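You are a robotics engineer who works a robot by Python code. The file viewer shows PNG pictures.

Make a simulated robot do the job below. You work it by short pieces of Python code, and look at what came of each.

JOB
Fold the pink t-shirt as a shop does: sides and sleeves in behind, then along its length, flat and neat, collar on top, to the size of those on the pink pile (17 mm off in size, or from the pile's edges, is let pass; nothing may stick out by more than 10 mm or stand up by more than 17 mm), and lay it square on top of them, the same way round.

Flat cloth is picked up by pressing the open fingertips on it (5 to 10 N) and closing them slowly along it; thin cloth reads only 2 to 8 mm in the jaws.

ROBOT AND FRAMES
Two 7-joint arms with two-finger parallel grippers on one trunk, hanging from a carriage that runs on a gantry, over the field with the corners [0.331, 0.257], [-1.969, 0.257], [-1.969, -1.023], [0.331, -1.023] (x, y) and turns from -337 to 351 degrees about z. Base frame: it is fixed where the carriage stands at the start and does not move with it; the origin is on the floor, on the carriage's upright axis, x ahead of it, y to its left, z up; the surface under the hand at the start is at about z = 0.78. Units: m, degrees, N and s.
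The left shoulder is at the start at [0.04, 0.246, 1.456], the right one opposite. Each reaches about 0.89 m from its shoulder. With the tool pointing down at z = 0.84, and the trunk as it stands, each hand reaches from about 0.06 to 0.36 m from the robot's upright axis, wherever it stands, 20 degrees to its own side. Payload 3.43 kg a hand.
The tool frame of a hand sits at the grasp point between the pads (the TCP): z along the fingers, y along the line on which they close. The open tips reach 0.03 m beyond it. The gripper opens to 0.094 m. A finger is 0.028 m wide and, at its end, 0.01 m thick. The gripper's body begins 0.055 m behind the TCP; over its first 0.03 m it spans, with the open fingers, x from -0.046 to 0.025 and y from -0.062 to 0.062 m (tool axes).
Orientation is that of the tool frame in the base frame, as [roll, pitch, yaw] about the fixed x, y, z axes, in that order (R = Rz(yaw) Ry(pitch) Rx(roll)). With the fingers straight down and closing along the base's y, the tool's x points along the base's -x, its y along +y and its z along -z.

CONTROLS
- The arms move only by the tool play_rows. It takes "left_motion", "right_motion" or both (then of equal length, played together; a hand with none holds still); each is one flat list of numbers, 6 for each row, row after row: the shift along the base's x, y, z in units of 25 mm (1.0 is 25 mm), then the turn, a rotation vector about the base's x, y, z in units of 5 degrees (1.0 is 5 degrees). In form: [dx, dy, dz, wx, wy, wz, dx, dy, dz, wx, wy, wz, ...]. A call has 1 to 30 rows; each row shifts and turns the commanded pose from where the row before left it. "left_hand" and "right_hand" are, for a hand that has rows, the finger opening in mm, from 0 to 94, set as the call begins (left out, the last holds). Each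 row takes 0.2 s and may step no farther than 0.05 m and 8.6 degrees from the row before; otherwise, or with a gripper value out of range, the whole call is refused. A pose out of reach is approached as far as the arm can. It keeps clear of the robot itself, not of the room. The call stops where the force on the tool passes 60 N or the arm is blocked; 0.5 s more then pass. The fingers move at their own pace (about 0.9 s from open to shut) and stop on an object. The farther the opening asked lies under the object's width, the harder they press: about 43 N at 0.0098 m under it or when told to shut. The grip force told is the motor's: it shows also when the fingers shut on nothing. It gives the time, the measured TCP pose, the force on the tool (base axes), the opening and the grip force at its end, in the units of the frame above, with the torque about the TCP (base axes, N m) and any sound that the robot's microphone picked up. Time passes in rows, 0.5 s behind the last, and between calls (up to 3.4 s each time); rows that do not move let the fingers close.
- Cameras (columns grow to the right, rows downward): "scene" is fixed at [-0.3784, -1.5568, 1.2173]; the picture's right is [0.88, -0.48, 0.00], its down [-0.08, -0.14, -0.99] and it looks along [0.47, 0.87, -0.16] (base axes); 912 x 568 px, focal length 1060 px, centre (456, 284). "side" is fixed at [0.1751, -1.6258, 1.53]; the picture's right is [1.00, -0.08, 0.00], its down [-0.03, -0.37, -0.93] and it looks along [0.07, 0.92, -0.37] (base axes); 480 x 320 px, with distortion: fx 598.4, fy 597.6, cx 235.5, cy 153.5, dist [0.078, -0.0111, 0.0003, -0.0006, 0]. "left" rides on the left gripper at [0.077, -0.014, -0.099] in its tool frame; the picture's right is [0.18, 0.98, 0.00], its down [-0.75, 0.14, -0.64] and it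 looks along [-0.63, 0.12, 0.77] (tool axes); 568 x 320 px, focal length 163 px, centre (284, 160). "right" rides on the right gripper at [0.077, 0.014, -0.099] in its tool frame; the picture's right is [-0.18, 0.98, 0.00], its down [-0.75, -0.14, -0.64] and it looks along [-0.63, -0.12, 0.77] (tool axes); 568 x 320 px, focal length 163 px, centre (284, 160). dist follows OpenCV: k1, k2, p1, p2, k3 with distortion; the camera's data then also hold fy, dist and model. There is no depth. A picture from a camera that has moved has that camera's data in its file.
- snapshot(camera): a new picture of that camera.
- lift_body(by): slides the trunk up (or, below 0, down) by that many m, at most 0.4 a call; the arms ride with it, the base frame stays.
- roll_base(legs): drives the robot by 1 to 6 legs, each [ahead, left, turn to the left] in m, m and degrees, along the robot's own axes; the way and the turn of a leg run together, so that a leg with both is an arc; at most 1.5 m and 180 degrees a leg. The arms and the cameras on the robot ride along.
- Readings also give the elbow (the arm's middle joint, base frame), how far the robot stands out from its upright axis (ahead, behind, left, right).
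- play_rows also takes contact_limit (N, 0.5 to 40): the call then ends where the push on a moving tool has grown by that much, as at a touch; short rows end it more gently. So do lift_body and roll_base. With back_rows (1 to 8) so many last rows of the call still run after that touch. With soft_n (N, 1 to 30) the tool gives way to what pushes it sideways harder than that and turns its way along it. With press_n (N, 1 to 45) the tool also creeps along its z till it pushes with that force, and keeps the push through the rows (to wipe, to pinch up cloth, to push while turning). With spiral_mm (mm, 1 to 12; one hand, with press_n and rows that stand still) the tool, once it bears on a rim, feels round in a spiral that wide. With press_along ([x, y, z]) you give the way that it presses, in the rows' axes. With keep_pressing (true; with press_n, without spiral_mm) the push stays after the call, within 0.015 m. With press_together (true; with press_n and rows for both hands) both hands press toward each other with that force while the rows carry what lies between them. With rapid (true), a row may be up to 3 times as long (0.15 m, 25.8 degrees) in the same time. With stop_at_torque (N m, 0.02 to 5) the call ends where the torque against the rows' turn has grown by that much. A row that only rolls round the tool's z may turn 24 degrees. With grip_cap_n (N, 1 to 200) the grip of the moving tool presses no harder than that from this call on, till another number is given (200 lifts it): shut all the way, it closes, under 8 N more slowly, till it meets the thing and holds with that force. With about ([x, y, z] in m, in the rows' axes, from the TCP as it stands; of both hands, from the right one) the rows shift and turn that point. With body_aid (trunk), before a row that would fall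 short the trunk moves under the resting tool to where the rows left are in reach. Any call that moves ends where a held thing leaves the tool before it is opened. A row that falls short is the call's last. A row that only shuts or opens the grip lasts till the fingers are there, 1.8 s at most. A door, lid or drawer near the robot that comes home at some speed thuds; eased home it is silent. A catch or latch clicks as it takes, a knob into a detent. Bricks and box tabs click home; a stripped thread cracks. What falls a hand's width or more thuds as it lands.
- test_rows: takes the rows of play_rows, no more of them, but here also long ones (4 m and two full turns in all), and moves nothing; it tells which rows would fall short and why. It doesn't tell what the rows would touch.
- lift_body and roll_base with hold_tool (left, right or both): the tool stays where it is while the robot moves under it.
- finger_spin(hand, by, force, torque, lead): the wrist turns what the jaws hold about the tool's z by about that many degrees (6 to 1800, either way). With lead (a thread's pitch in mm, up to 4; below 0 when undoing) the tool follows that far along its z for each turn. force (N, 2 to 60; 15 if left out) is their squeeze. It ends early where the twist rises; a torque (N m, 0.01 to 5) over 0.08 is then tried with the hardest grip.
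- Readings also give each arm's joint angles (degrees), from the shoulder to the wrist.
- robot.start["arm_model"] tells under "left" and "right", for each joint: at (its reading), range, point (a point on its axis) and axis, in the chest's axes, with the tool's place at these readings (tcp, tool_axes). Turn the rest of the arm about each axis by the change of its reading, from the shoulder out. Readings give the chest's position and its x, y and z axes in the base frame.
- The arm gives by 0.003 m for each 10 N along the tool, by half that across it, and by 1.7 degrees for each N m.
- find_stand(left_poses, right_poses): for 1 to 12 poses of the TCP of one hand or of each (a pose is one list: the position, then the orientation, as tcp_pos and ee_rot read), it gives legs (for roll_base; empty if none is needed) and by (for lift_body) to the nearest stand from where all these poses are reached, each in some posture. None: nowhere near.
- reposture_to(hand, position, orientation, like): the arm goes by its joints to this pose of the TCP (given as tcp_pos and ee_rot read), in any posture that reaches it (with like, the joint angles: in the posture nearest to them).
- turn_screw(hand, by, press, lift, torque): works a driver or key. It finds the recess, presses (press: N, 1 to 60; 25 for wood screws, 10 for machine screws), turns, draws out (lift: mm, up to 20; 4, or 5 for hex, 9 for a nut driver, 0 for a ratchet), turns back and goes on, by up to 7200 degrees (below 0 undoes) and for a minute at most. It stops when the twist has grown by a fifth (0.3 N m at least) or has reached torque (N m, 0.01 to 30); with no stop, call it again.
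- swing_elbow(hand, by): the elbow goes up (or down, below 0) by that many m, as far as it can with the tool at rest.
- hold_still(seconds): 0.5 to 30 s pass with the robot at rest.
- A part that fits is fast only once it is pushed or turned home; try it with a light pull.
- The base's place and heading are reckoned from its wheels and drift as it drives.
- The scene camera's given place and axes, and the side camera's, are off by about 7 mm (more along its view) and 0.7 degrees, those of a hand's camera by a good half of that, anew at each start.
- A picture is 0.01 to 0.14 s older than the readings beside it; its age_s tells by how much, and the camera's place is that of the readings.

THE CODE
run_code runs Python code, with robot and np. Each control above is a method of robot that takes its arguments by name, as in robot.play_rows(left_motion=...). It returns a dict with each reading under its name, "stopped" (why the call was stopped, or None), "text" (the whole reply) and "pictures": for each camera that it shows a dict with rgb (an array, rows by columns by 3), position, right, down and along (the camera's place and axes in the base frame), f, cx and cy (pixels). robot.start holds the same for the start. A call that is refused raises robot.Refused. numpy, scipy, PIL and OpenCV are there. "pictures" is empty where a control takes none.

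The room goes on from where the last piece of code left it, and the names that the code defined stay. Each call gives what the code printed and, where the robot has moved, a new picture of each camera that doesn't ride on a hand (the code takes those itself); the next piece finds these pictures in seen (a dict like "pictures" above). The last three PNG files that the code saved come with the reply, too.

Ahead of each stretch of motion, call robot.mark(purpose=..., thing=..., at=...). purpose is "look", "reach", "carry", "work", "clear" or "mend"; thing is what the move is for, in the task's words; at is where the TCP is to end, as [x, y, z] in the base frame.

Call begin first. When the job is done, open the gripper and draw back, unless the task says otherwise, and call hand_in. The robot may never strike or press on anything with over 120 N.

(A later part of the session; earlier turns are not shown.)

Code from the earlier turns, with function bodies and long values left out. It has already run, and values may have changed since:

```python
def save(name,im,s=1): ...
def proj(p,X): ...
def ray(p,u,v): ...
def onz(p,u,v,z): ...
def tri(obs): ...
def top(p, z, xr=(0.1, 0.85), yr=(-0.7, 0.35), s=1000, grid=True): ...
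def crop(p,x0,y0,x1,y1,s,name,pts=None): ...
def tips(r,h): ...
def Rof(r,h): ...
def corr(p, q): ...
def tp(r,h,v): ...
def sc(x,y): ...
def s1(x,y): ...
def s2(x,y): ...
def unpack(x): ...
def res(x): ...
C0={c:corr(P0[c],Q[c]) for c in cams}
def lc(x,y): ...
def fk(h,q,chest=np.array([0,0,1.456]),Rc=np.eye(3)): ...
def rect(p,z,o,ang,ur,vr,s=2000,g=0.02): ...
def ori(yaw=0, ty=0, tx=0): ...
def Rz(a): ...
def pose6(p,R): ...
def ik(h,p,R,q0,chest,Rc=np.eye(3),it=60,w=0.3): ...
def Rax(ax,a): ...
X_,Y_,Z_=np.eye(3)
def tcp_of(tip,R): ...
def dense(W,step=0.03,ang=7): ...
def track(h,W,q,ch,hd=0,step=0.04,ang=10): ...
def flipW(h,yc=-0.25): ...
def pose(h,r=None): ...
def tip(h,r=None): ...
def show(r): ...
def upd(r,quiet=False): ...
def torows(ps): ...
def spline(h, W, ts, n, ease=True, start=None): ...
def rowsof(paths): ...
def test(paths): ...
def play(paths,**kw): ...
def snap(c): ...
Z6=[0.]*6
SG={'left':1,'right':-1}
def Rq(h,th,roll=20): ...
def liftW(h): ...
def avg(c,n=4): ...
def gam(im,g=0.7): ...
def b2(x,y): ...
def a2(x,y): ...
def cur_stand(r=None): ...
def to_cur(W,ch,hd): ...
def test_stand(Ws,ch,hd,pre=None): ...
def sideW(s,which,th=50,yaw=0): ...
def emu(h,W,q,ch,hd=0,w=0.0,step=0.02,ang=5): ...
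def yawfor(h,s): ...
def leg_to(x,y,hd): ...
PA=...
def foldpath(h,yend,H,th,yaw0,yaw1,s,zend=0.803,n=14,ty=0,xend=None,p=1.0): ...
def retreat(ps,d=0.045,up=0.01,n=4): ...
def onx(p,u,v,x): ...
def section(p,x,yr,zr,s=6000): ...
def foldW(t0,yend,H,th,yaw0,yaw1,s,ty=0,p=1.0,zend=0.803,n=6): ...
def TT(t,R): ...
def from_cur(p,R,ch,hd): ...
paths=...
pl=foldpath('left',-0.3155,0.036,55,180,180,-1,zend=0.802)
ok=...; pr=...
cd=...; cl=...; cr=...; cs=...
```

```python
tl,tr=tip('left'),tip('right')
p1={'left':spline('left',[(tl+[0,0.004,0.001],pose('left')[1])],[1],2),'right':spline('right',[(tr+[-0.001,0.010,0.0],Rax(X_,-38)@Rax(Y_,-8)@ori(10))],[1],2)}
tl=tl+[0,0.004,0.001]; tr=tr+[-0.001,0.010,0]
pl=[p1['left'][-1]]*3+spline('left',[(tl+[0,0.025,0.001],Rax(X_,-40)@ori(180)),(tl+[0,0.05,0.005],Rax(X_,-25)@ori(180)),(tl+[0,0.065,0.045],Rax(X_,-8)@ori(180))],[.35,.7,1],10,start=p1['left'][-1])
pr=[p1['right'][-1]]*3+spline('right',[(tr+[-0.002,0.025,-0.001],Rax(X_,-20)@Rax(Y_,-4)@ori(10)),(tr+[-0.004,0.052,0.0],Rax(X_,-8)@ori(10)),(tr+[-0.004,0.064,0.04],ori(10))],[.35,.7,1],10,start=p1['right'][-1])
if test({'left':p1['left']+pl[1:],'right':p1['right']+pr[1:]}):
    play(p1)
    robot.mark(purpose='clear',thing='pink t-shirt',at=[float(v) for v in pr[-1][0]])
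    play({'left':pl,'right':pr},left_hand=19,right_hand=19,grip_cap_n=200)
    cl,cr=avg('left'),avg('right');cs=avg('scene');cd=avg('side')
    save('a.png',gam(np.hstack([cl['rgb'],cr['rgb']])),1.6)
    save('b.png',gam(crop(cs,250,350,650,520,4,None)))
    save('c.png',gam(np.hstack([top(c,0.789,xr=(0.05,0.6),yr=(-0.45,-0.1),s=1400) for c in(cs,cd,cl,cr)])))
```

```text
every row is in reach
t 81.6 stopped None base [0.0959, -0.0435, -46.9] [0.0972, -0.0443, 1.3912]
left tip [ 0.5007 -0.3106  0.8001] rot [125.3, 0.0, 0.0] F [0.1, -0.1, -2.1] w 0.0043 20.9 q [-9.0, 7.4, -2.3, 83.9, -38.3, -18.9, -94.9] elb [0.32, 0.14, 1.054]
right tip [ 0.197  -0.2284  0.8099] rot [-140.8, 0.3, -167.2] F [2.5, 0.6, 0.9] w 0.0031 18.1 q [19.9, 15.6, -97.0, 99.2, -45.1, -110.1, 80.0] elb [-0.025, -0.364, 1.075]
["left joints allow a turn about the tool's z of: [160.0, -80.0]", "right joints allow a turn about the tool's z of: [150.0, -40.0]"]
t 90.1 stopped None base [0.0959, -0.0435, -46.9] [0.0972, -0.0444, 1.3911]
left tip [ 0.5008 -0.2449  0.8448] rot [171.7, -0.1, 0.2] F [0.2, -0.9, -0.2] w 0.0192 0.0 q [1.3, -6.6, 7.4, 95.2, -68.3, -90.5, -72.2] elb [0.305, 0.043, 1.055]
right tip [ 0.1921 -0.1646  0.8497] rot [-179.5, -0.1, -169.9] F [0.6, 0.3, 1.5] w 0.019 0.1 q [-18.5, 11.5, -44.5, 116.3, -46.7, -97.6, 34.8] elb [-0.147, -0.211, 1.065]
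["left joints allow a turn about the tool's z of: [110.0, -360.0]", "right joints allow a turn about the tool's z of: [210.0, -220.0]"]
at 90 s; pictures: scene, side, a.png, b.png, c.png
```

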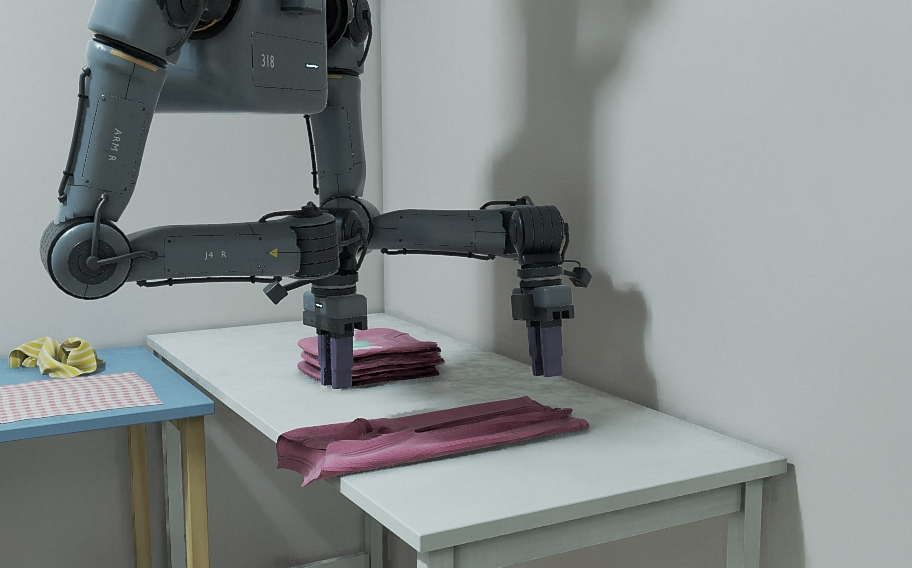

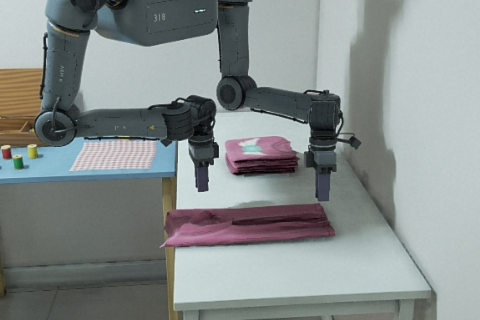

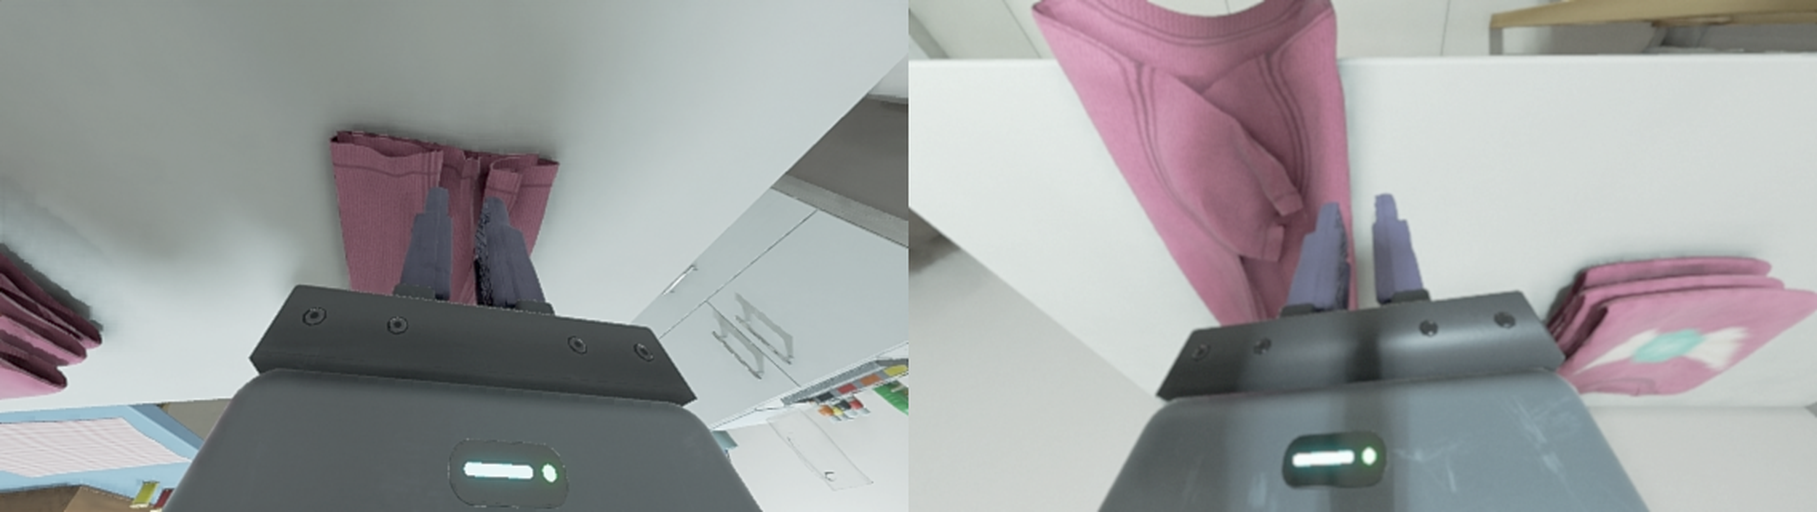

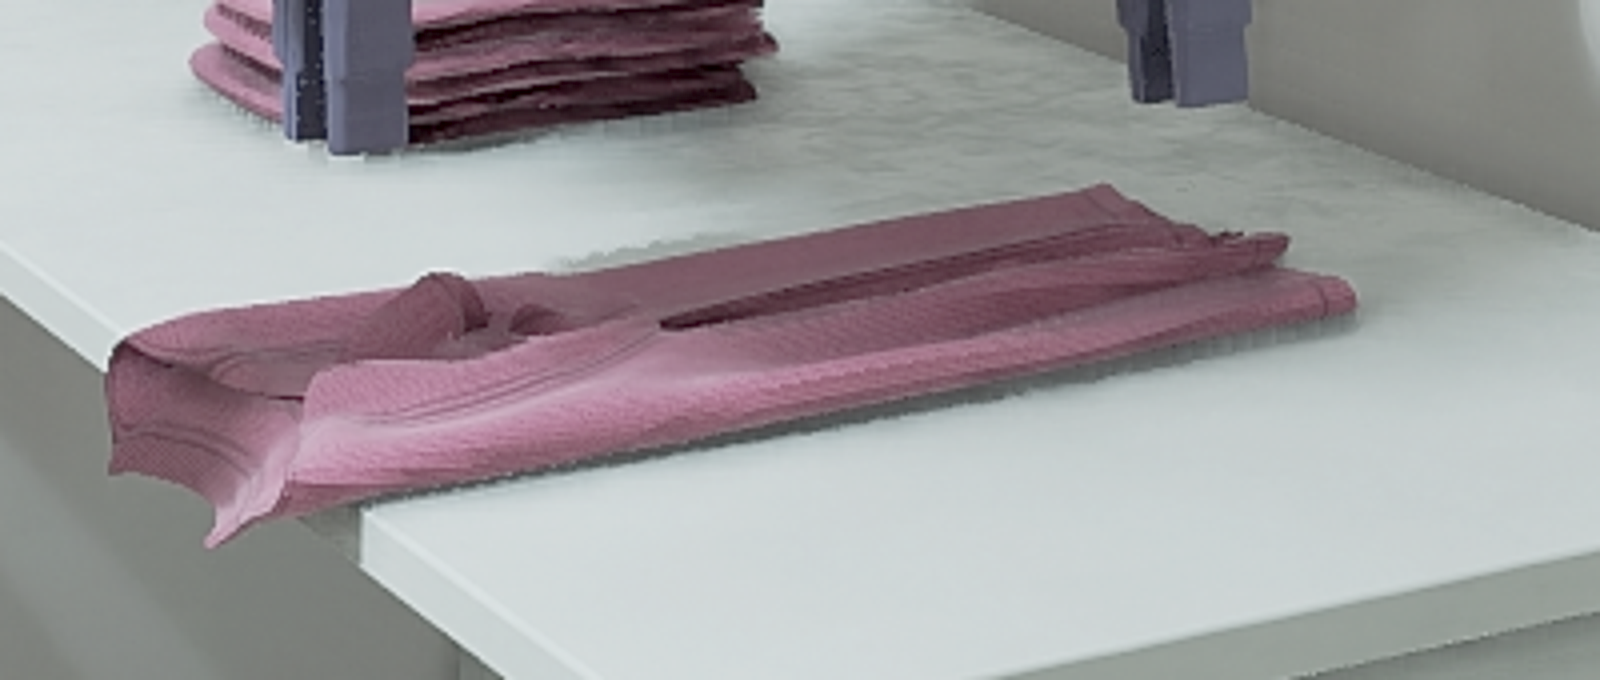

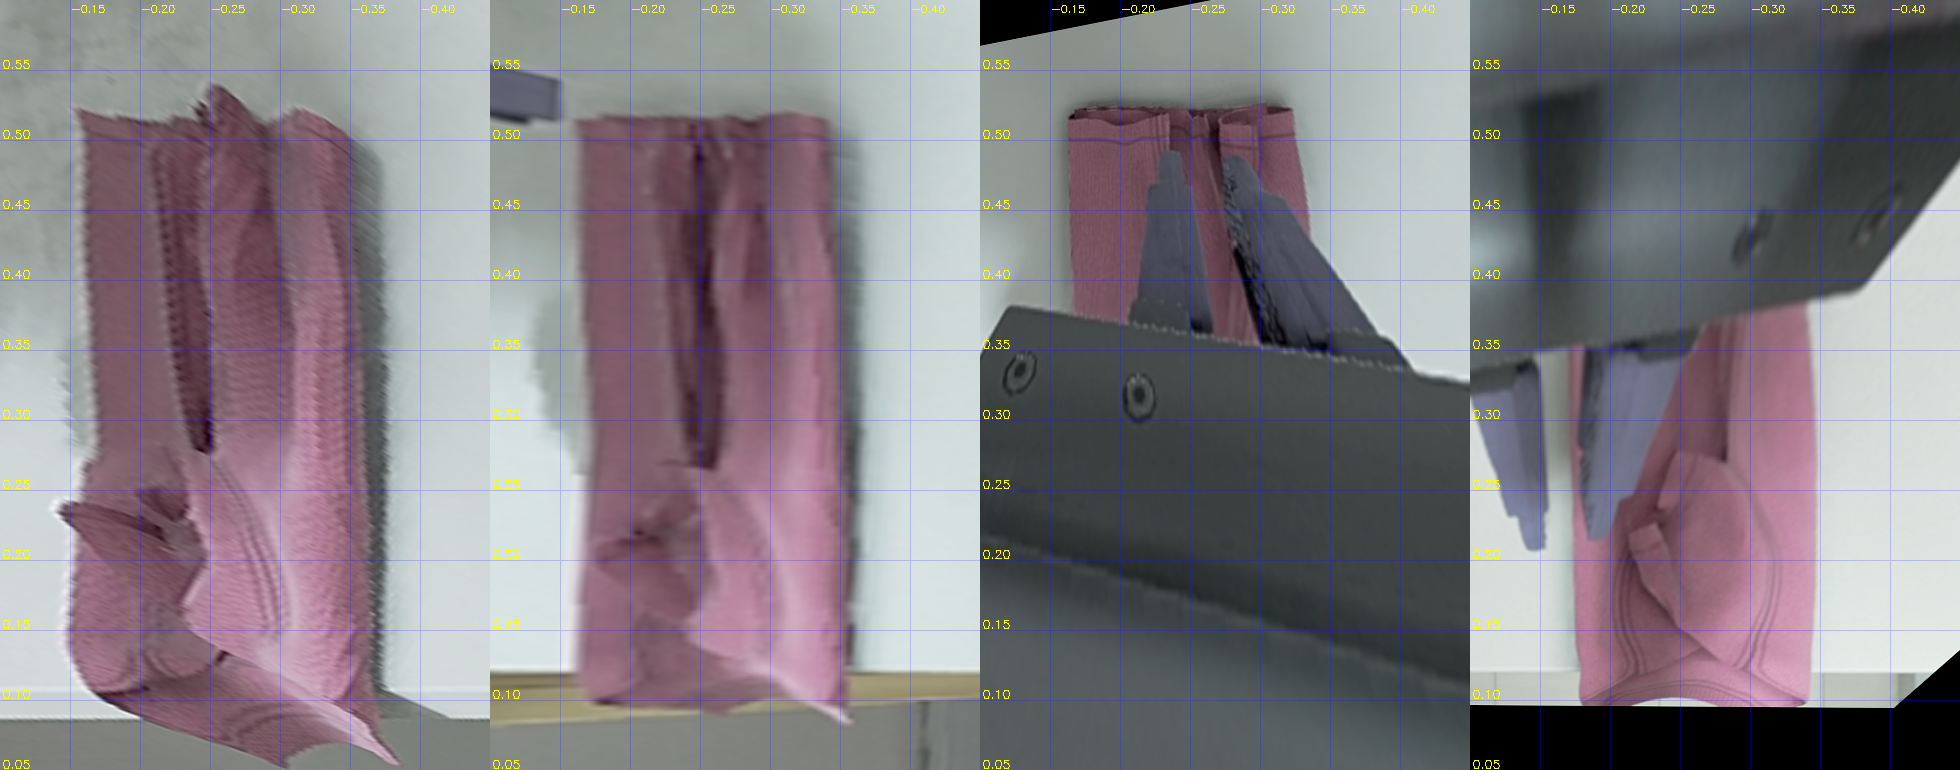

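```python
save('a.png',gam(np.vstack([section(cl,0.521,(-0.35,-0.14),(0.765,0.825),7000),])))
save('b.png',gam(np.hstack([top(PA['left'],0.836,xr=(0.25,0.53),yr=(0.02,0.30),s=2200),top(cr,0.836,xr=(0.25,0.53),yr=(0.02,0.30),s=2200),top(C0['left'],0.836,xr=(0.25,0.53),yr=(0.02,0.30),s=2200)])))
save('c.png',gam(crop(cs,270,400,440,495,9,None)))
print(PA['left']['position'],cr['position'],cl['position'])
```

```text
[0.2473 0.0129 1.0172] [ 0.1117 -0.1627  0.9798] [ 0.5785 -0.2051  0.9687]
at 90 s; pictures: a.png, b.png, c.png
```

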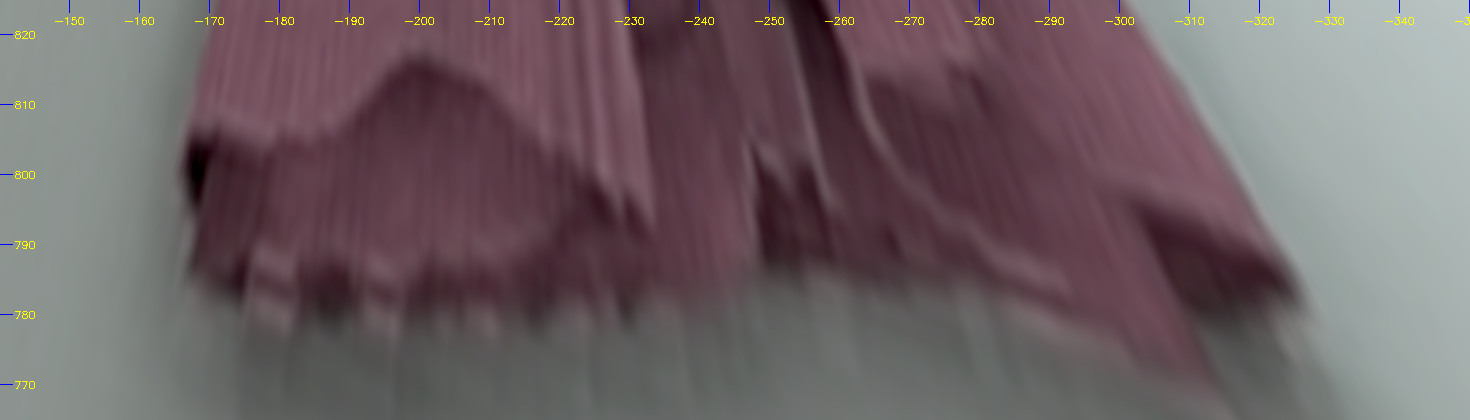

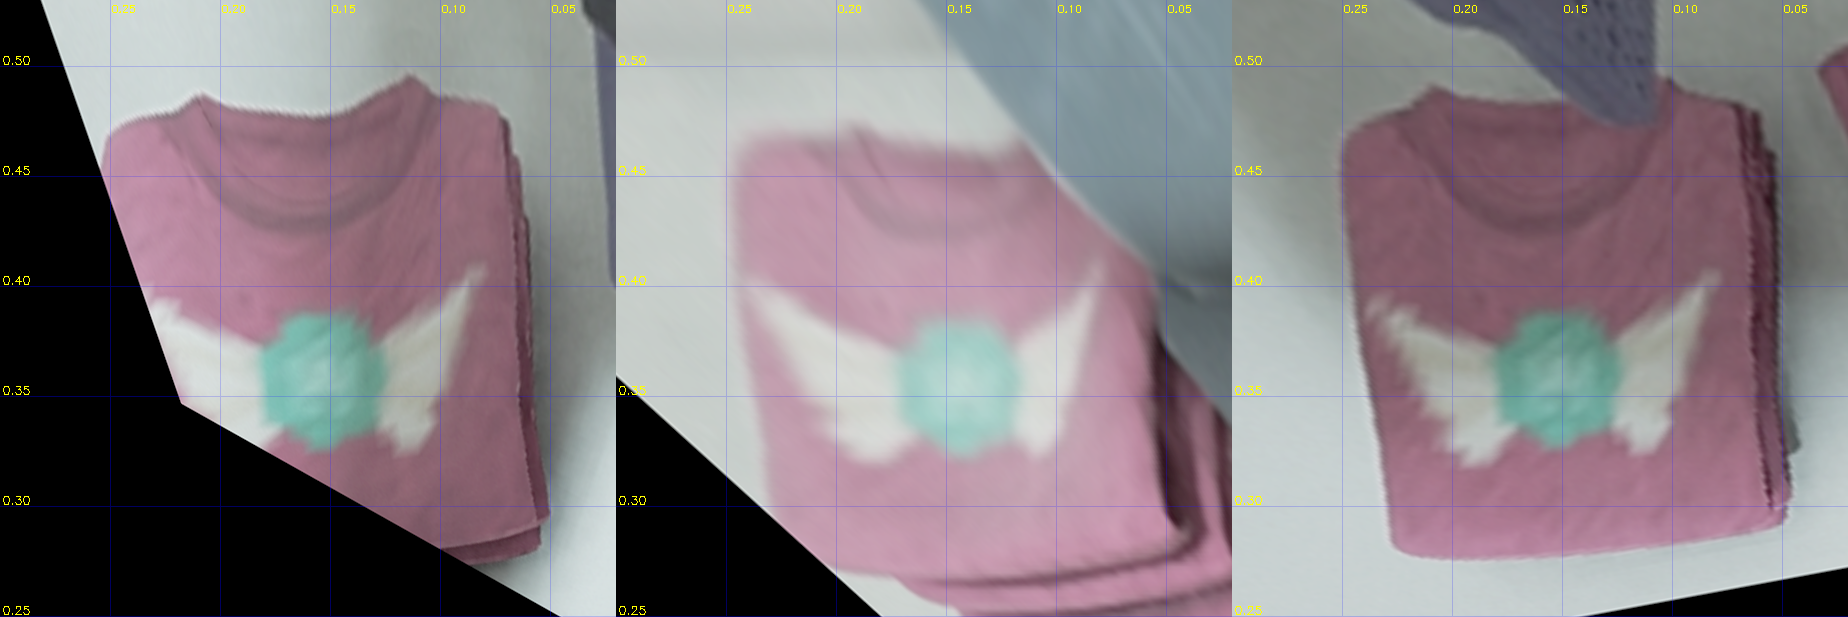

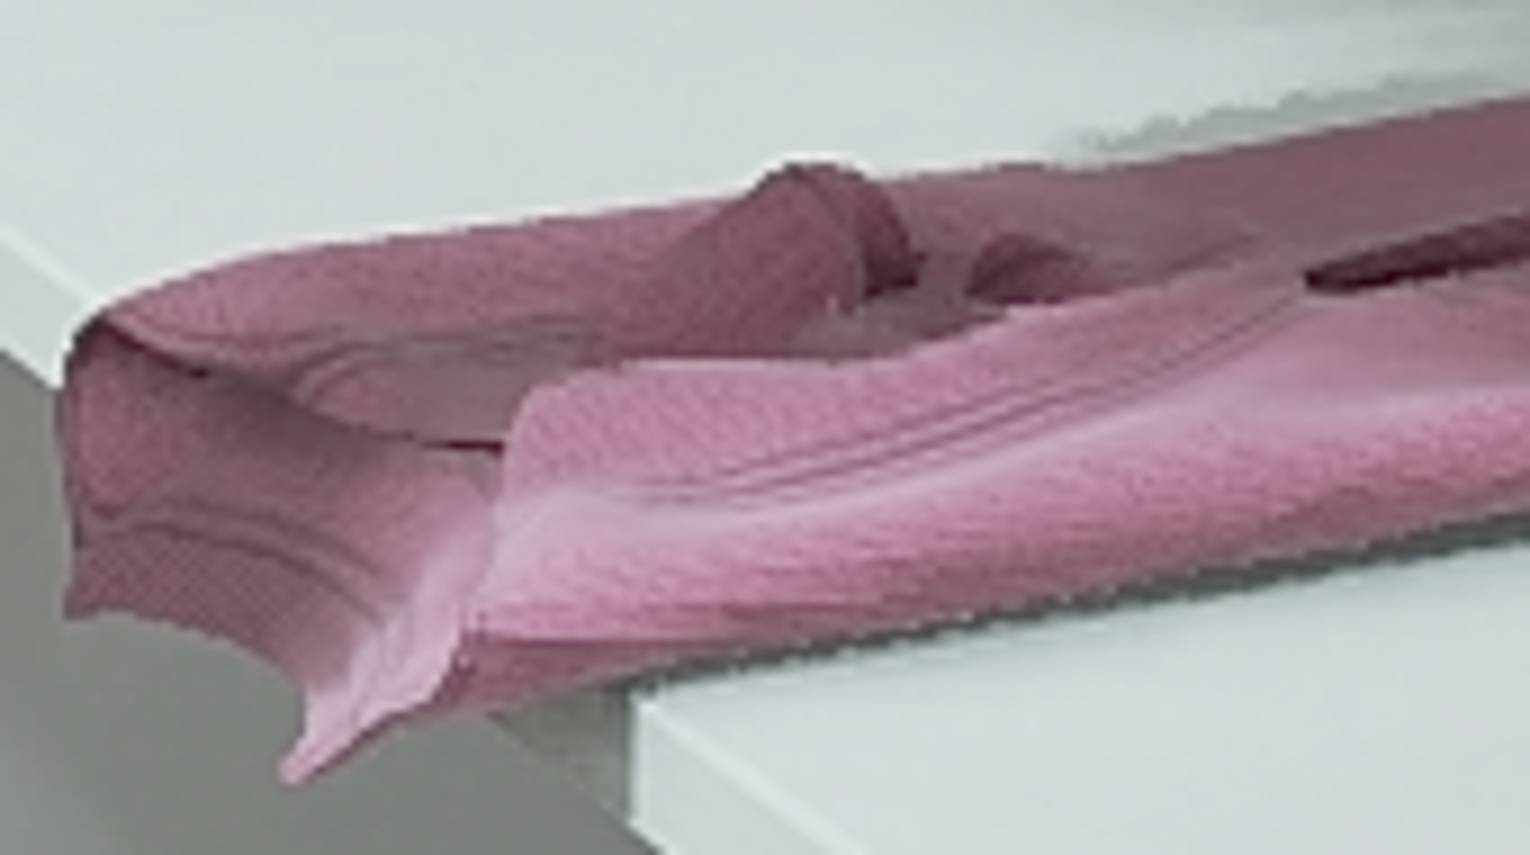

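```python
cl=avg('left',8)
save('a.png',gam(crop(cl,195,65,365,195,9,None),0.55))
save('b.png',gam(crop(cs,440,385,610,460,9,None),0.55))
save('c.png',gam(crop(avg('side',8),155,195,345,255,8,None),0.55))
```

```text
at 90 s; pictures: a.png, b.png, c.png
```

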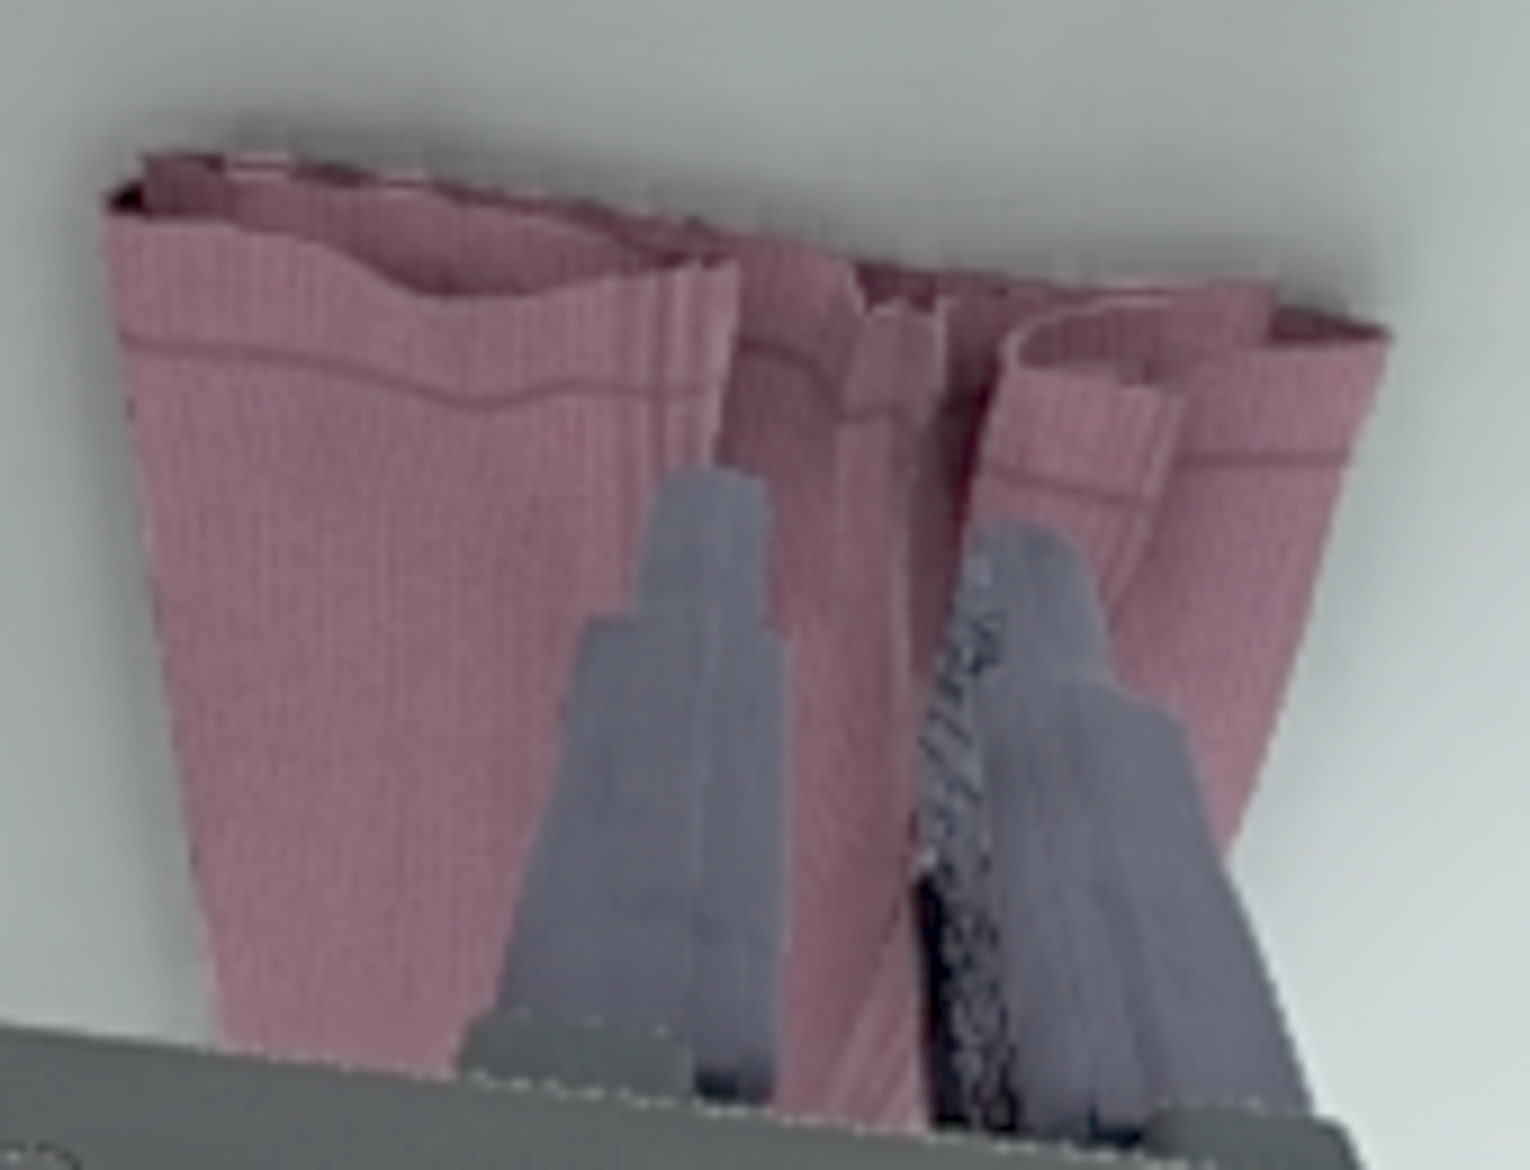

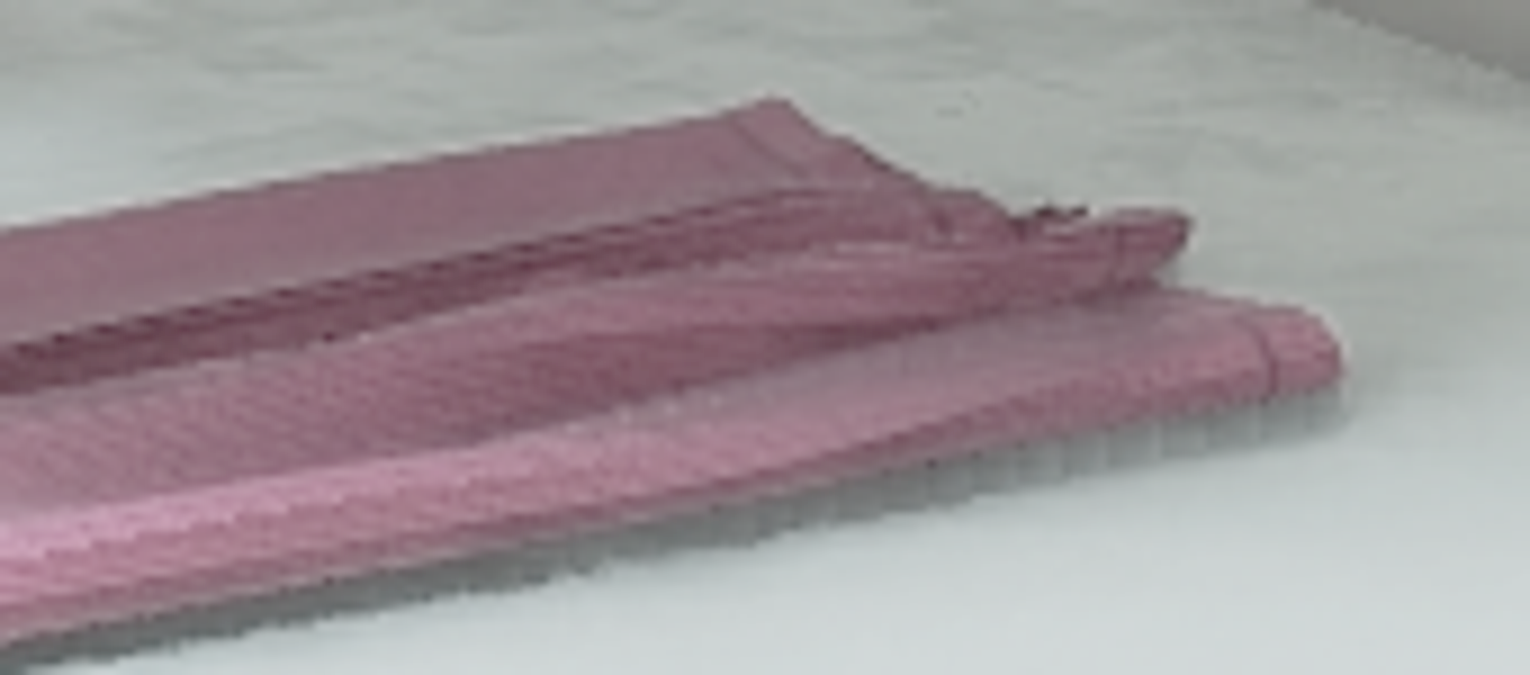

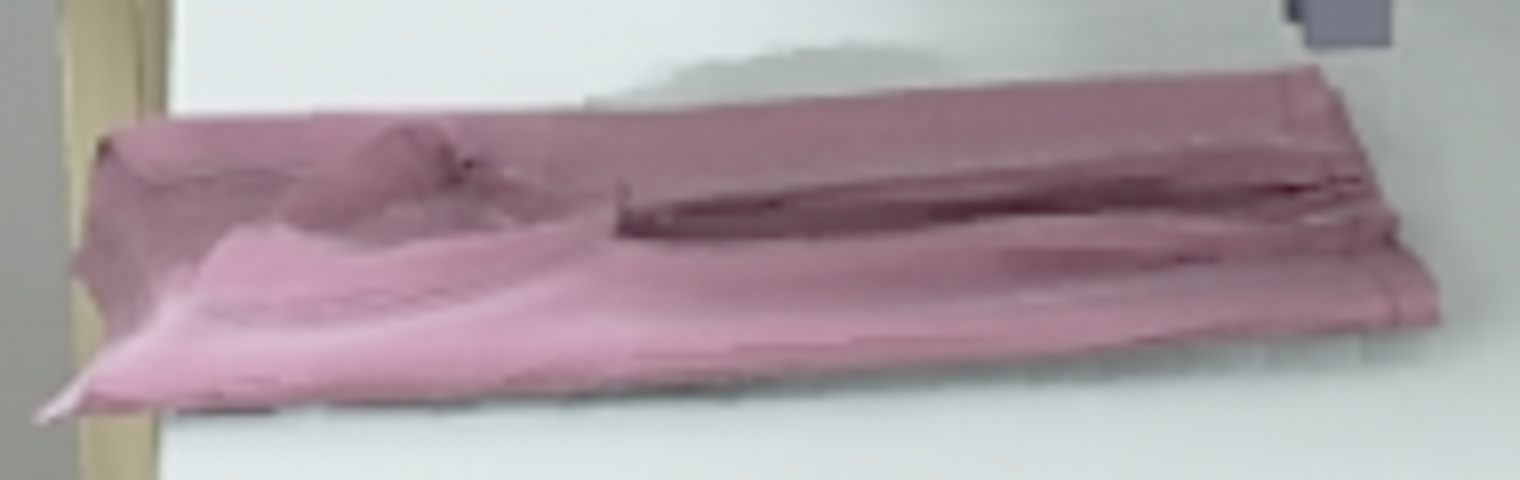

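```python
pl=spline('left',[(np.array([0.47,-0.28,0.84]),ori(-115)),(np.array([0.452,-0.291,0.812]),ori(-85)),(np.array([0.452,-0.291,0.7905]),ori(-85))],[.65,.9,1],16)
pl+=spline('left',[(np.array([0.452,-0.320,0.7905]),ori(-92.5))],[1],5,start=pl[-1])[1:]
pr=spline('right',[(np.array([0.208,-0.27,0.85]),ori(65)),(np.array([0.213,-0.306,0.818]),ori(90)),(np.array([0.213,-0.306,0.7935]),ori(90))],[.65,.9,1],16)
pr+=spline('right',[(np.array([0.213,-0.326,0.793]),ori(90))],[1],5,start=pr[-1])[1:]
if test({'left':pl,'right':pr}):
    robot.mark(purpose='mend',thing='pink t-shirt, stroke the right flap out to width',at=[float(v) for v in pl[-1][0]])
    play({'left':pl,'right':pr},left_hand=90,right_hand=90)
    cl,cr=avg('left'),avg('right');cs=avg('scene');cd=avg('side')
    save('a.png',gam(np.hstack([cl['rgb'],cr['rgb']])),1.6)
    save('b.png',gam(crop(cs,250,350,650,520,4,None)))
    save('c.png',gam(np.hstack([top(c,0.788,xr=(0.05,0.6),yr=(-0.45,-0.1),s=1400) for c in(cs,cd,cl,cr)])))
```

```text
Traceback (most recent call last):
  File "code42", line 6, in <module>
    if test({'left':pl,'right':pr}):
       ~~~~^^^^^^^^^^^^^^^^^^^^^^^^
  File "code10", line 36, in test
    t=robot.test_rows(**rowsof(paths))['text']; print(t); return t.startswith('every row')
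                        ~~~~~~^^^^^^^
  File "code10", line 33, in rowsof
    assert m<50 and w<8.6,(k,m,w)
           ^^^^^^^^^^^^^^
AssertionError: ('left_motion', np.float64(11.052756563222152), np.float64(8.818359374999998))
at 90 s; pictures: none, as the robot has not moved
```

```python
pl=spline('left',[(np.array([0.47,-0.28,0.84]),ori(-115)),(np.array([0.452,-0.291,0.812]),ori(-85)),(np.array([0.452,-0.291,0.7905]),ori(-85))],[.62,.9,1],17)
pl+=spline('left',[(np.array([0.452,-0.320,0.7905]),ori(-92.5))],[1],5,start=pl[-1])[1:]
pr=spline('right',[(np.array([0.208,-0.27,0.85]),ori(65)),(np.array([0.213,-0.306,0.818]),ori(90)),(np.array([0.213,-0.306,0.7935]),ori(90))],[.62,.9,1],17)
pr+=spline('right',[(np.array([0.213,-0.326,0.793]),ori(90))],[1],5,start=pr[-1])[1:]
if test({'left':pl,'right':pr}):
    robot.mark(purpose='mend',thing='pink t-shirt, stroke the right flap out to width',at=[float(v) for v in pl[-1][0]])
    play({'left':pl,'right':pr},left_hand=90,right_hand=90)
    cl,cr=avg('left'),avg('right');cs=avg('scene');cd=avg('side')
    save('a.png',gam(np.hstack([cl['rgb'],cr['rgb']])),1.6)
    save('b.png',gam(crop(cs,250,350,650,520,4,None)))
    save('c.png',gam(np.hstack([top(c,0.788,xr=(0.05,0.6),yr=(-0.45,-0.1),s=1400) for c in(cs,cd,cl,cr)])))
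```

```text
every row is in reach
t 94.9 stopped None base [0.0959, -0.0435, -46.9] [0.0972, -0.0441, 1.3908]
left tip [ 0.4515 -0.3198  0.7902] rot [-179.7, 0.3, 87.3] F [-0.4, -0.1, 0.1] w 0.0894 0.2 q [8.8, -2.5, -20.5, 77.8, -19.3, -86.6, -5.9] elb [0.341, 0.018, 1.061]
right tip [ 0.2131 -0.3254  0.7925] rot [179.6, 0.2, -90.2] F [0.3, 1.0, 0.3] w 0.0903 0.0 q [-10.8, 5.2, -16.8, 100.6, -64.7, -88.0, -54.6] elb [-0.094, -0.232, 1.053]
["left joints allow a turn about the tool's z of: [300.0, -130.0]", "right joints allow a turn about the tool's z of: [350.0, -130.0]"]
at 95 s; pictures: scene, side, a.png, b.png, c.png
```

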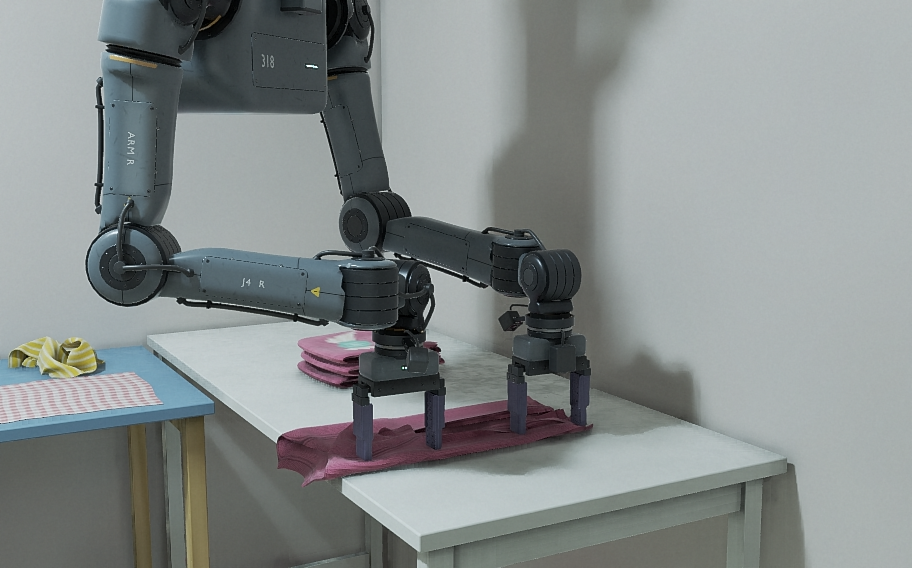

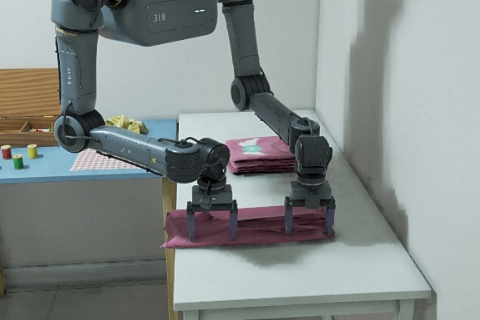

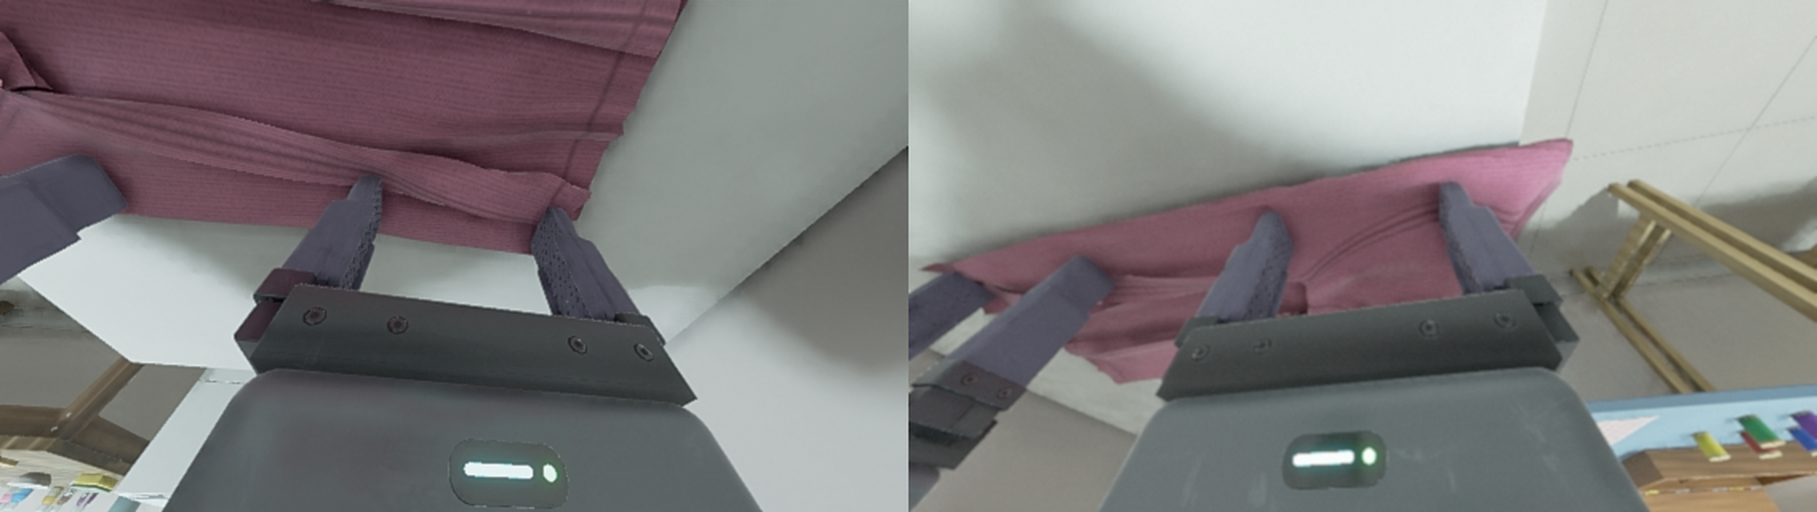

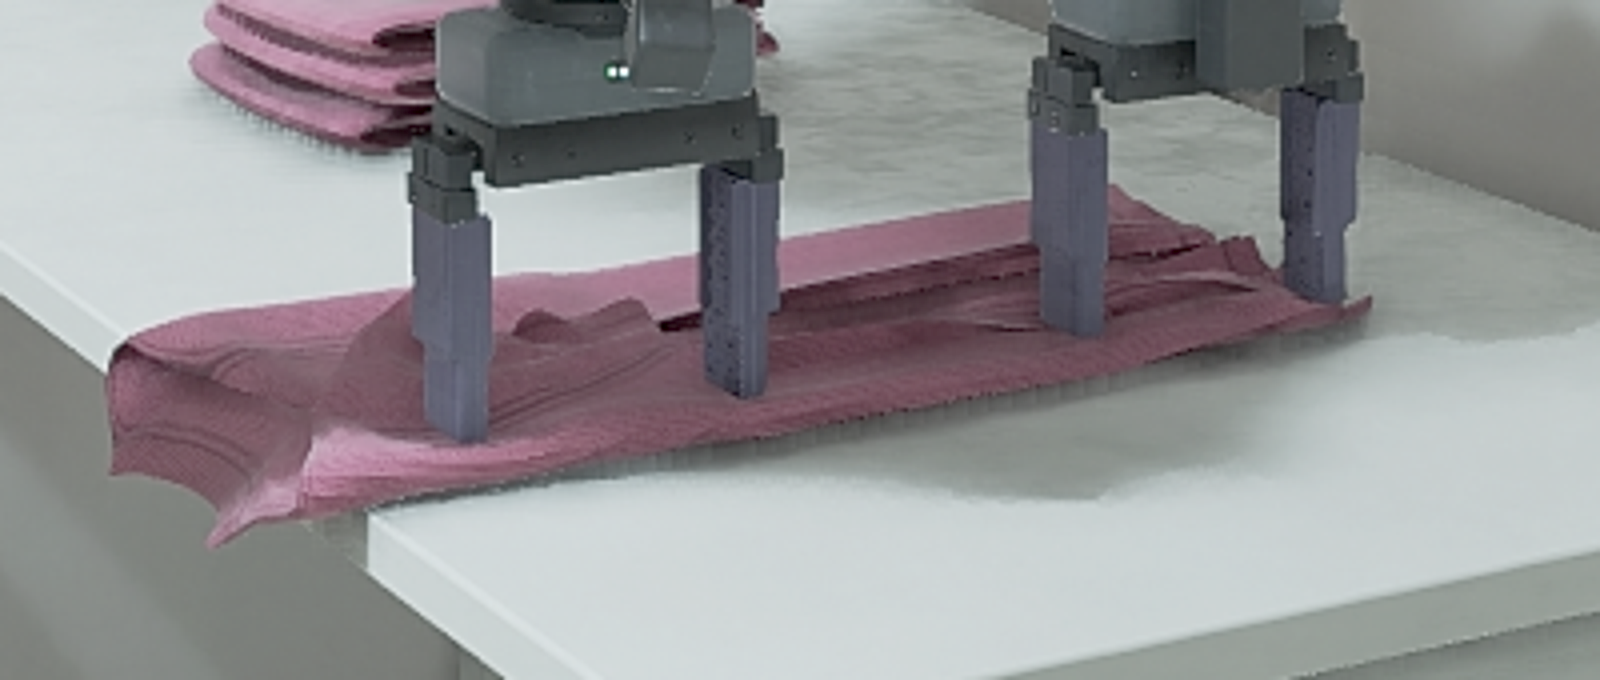

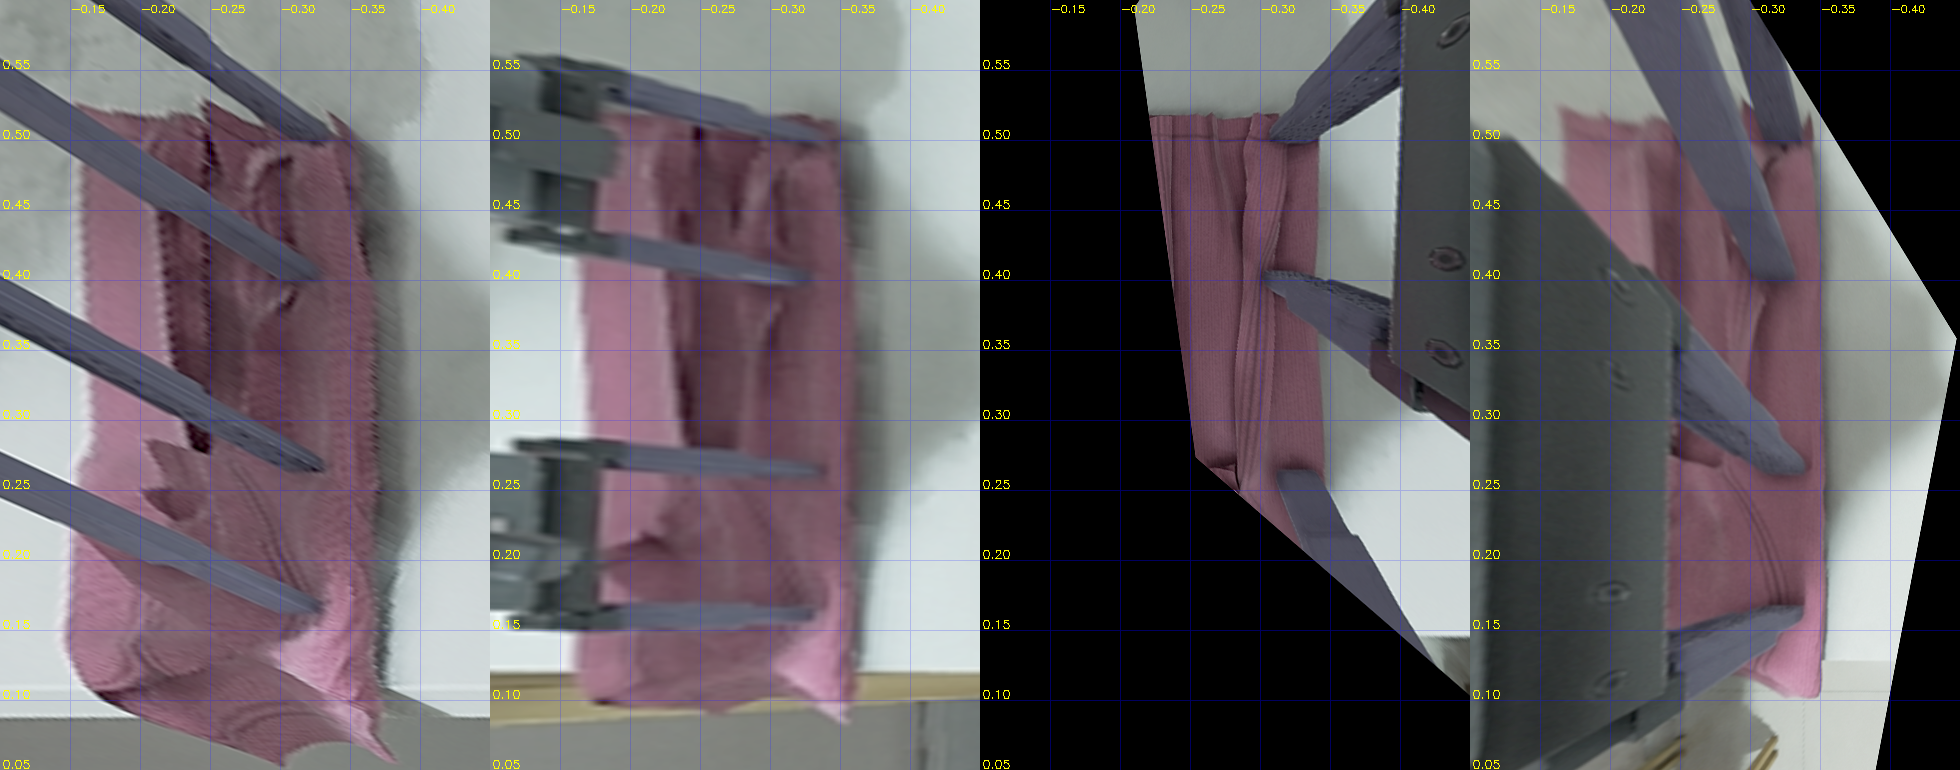

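```python
YC=-0.256
def sm(a): a=np.clip(a,0,1); return 3*a*a-2*a**3
def lenW(h,x0,y0,x1,y1,H=0.165,th=-70,z0=0.786,z1=0.818,n=8,roll=0,ease=False):
    W=[]
    for k in range(n+1):
        f=k/n
        if ease: f=0.6*f+0.4*sm(f)
        a=np.pi*f; g=0.75*(1-np.cos(a))/2+0.25*f; e=sm((f-0.25)/0.75)
        R=Rax(Y_,th*e)@Rax(X_,-SG[h]*roll*e)@ori(-SG[h]*90)
        W.append(TT([x0+(x1-x0)*g,y0+(y1-y0)*g,z0+(H-(z1-z0)/2)*np.sin(a)+(z1-z0)*g],R))
    return W
pre={h:[(pose(h)[0]+[0,0,0.06],pose(h)[1])] for h in SG}
for ch in([-0.04,YC,1.391],[0.0,YC,1.391]):
  for dy in(0.060,0.066):
    Ws={h:[TT([0.499,YC+SG[h]*dy,0.86],ori(-SG[h]*90)),TT([0.499,YC+SG[h]*dy,0.786],ori(-SG[h]*90))]+lenW(h,0.484,YC+SG[h]*dy,0.12,YC+SG[h]*dy)+[TT([0.065,YC+SG[h]*dy,0.82],Rq(h,-75,0)),TT([0.06,YC+SG[h]*dy,0.79],Rq(h,-85,10)),TT([0.115,YC+SG[h]*dy,0.79],Rq(h,-85,10))] for h in SG}
    print(ch,dy,test_stand(Ws,ch,0,pre))
```

```text
[-0.04, -0.256, 1.391] 0.06 left hand would fall short: row 11, 12, 13, 14, 15 (row 11: joint 3, 6 at its end (1 is at the shoulder); short by 0.066 m and 12.0 degrees; another posture of the arm reaches the last pose; with body_aid the robot looks for a place from which the rows are in reach)
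right hand would fall short: row 10, 11, 12, 13, 14, 15 (row 10: joint 6 at its end (1 is at the shoulder); short by 0.006 m and 1.0 degrees; another posture of the arm reaches the last pose; with body_aid the robot looks for a place from which the rows are in reach)
[-0.04, -0.256, 1.391] 0.066 left hand would fall short: row 11, 12, 13, 14, 15 (row 11: joint 3, 6 at its end (1 is at the shoulder); short by 0.063 m and 12.0 degrees; another posture of the arm reaches the last pose; with body_aid the robot looks for a place from which the rows are in reach)
right hand would fall short: row 10, 11, 12, 13, 14, 15 (row 10: joint 6 at its end (1 is at the shoulder); short by 0.006 m and 1.0 degrees; another posture of the arm reaches the last pose; with body_aid the robot looks for a place from which the rows are in reach)
[0.0, -0.256, 1.391] 0.06 left hand would fall short: row 10, 11, 12, 13, 14, 15 (row 10: joint 3, 6 at its end (1 is at the shoulder); short by 0.01 m and 5.0 degrees; another posture of the arm reaches the last pose; with body_aid the robot looks for a place from which the rows are in reach)
right hand would fall short: row 10, 11, 12, 13, 14, 15 (row 10: joint 3, 6 at its end (1 is at the shoulder); short by 0.01 m and 5.0 degrees; another posture of the arm reaches the last pose; with body_aid the robot looks for a place from which the rows are in reach)
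[0.0, -0.256, 1.391] 0.066 left hand would fall short: row 10, 11, 12, 13, 14, 15 (row 10: joint 3, 6 at its end (1 is at the shoulder); short by 0.012 m and 4.0 degrees; another posture of the arm reaches the last pose; with body_aid the robot looks for a place from which the rows are in reach)
right hand would fall short: row 10, 11, 12, 13, 14, 15 (row 10: joint 6 at its end (1 is at the shoulder); short by 0.021 m and 5.0 degrees; another posture of the arm reaches the last pose; with body_aid the robot looks for a place from which the rows are in reach)
at 95 s; pictures: scene, side
```

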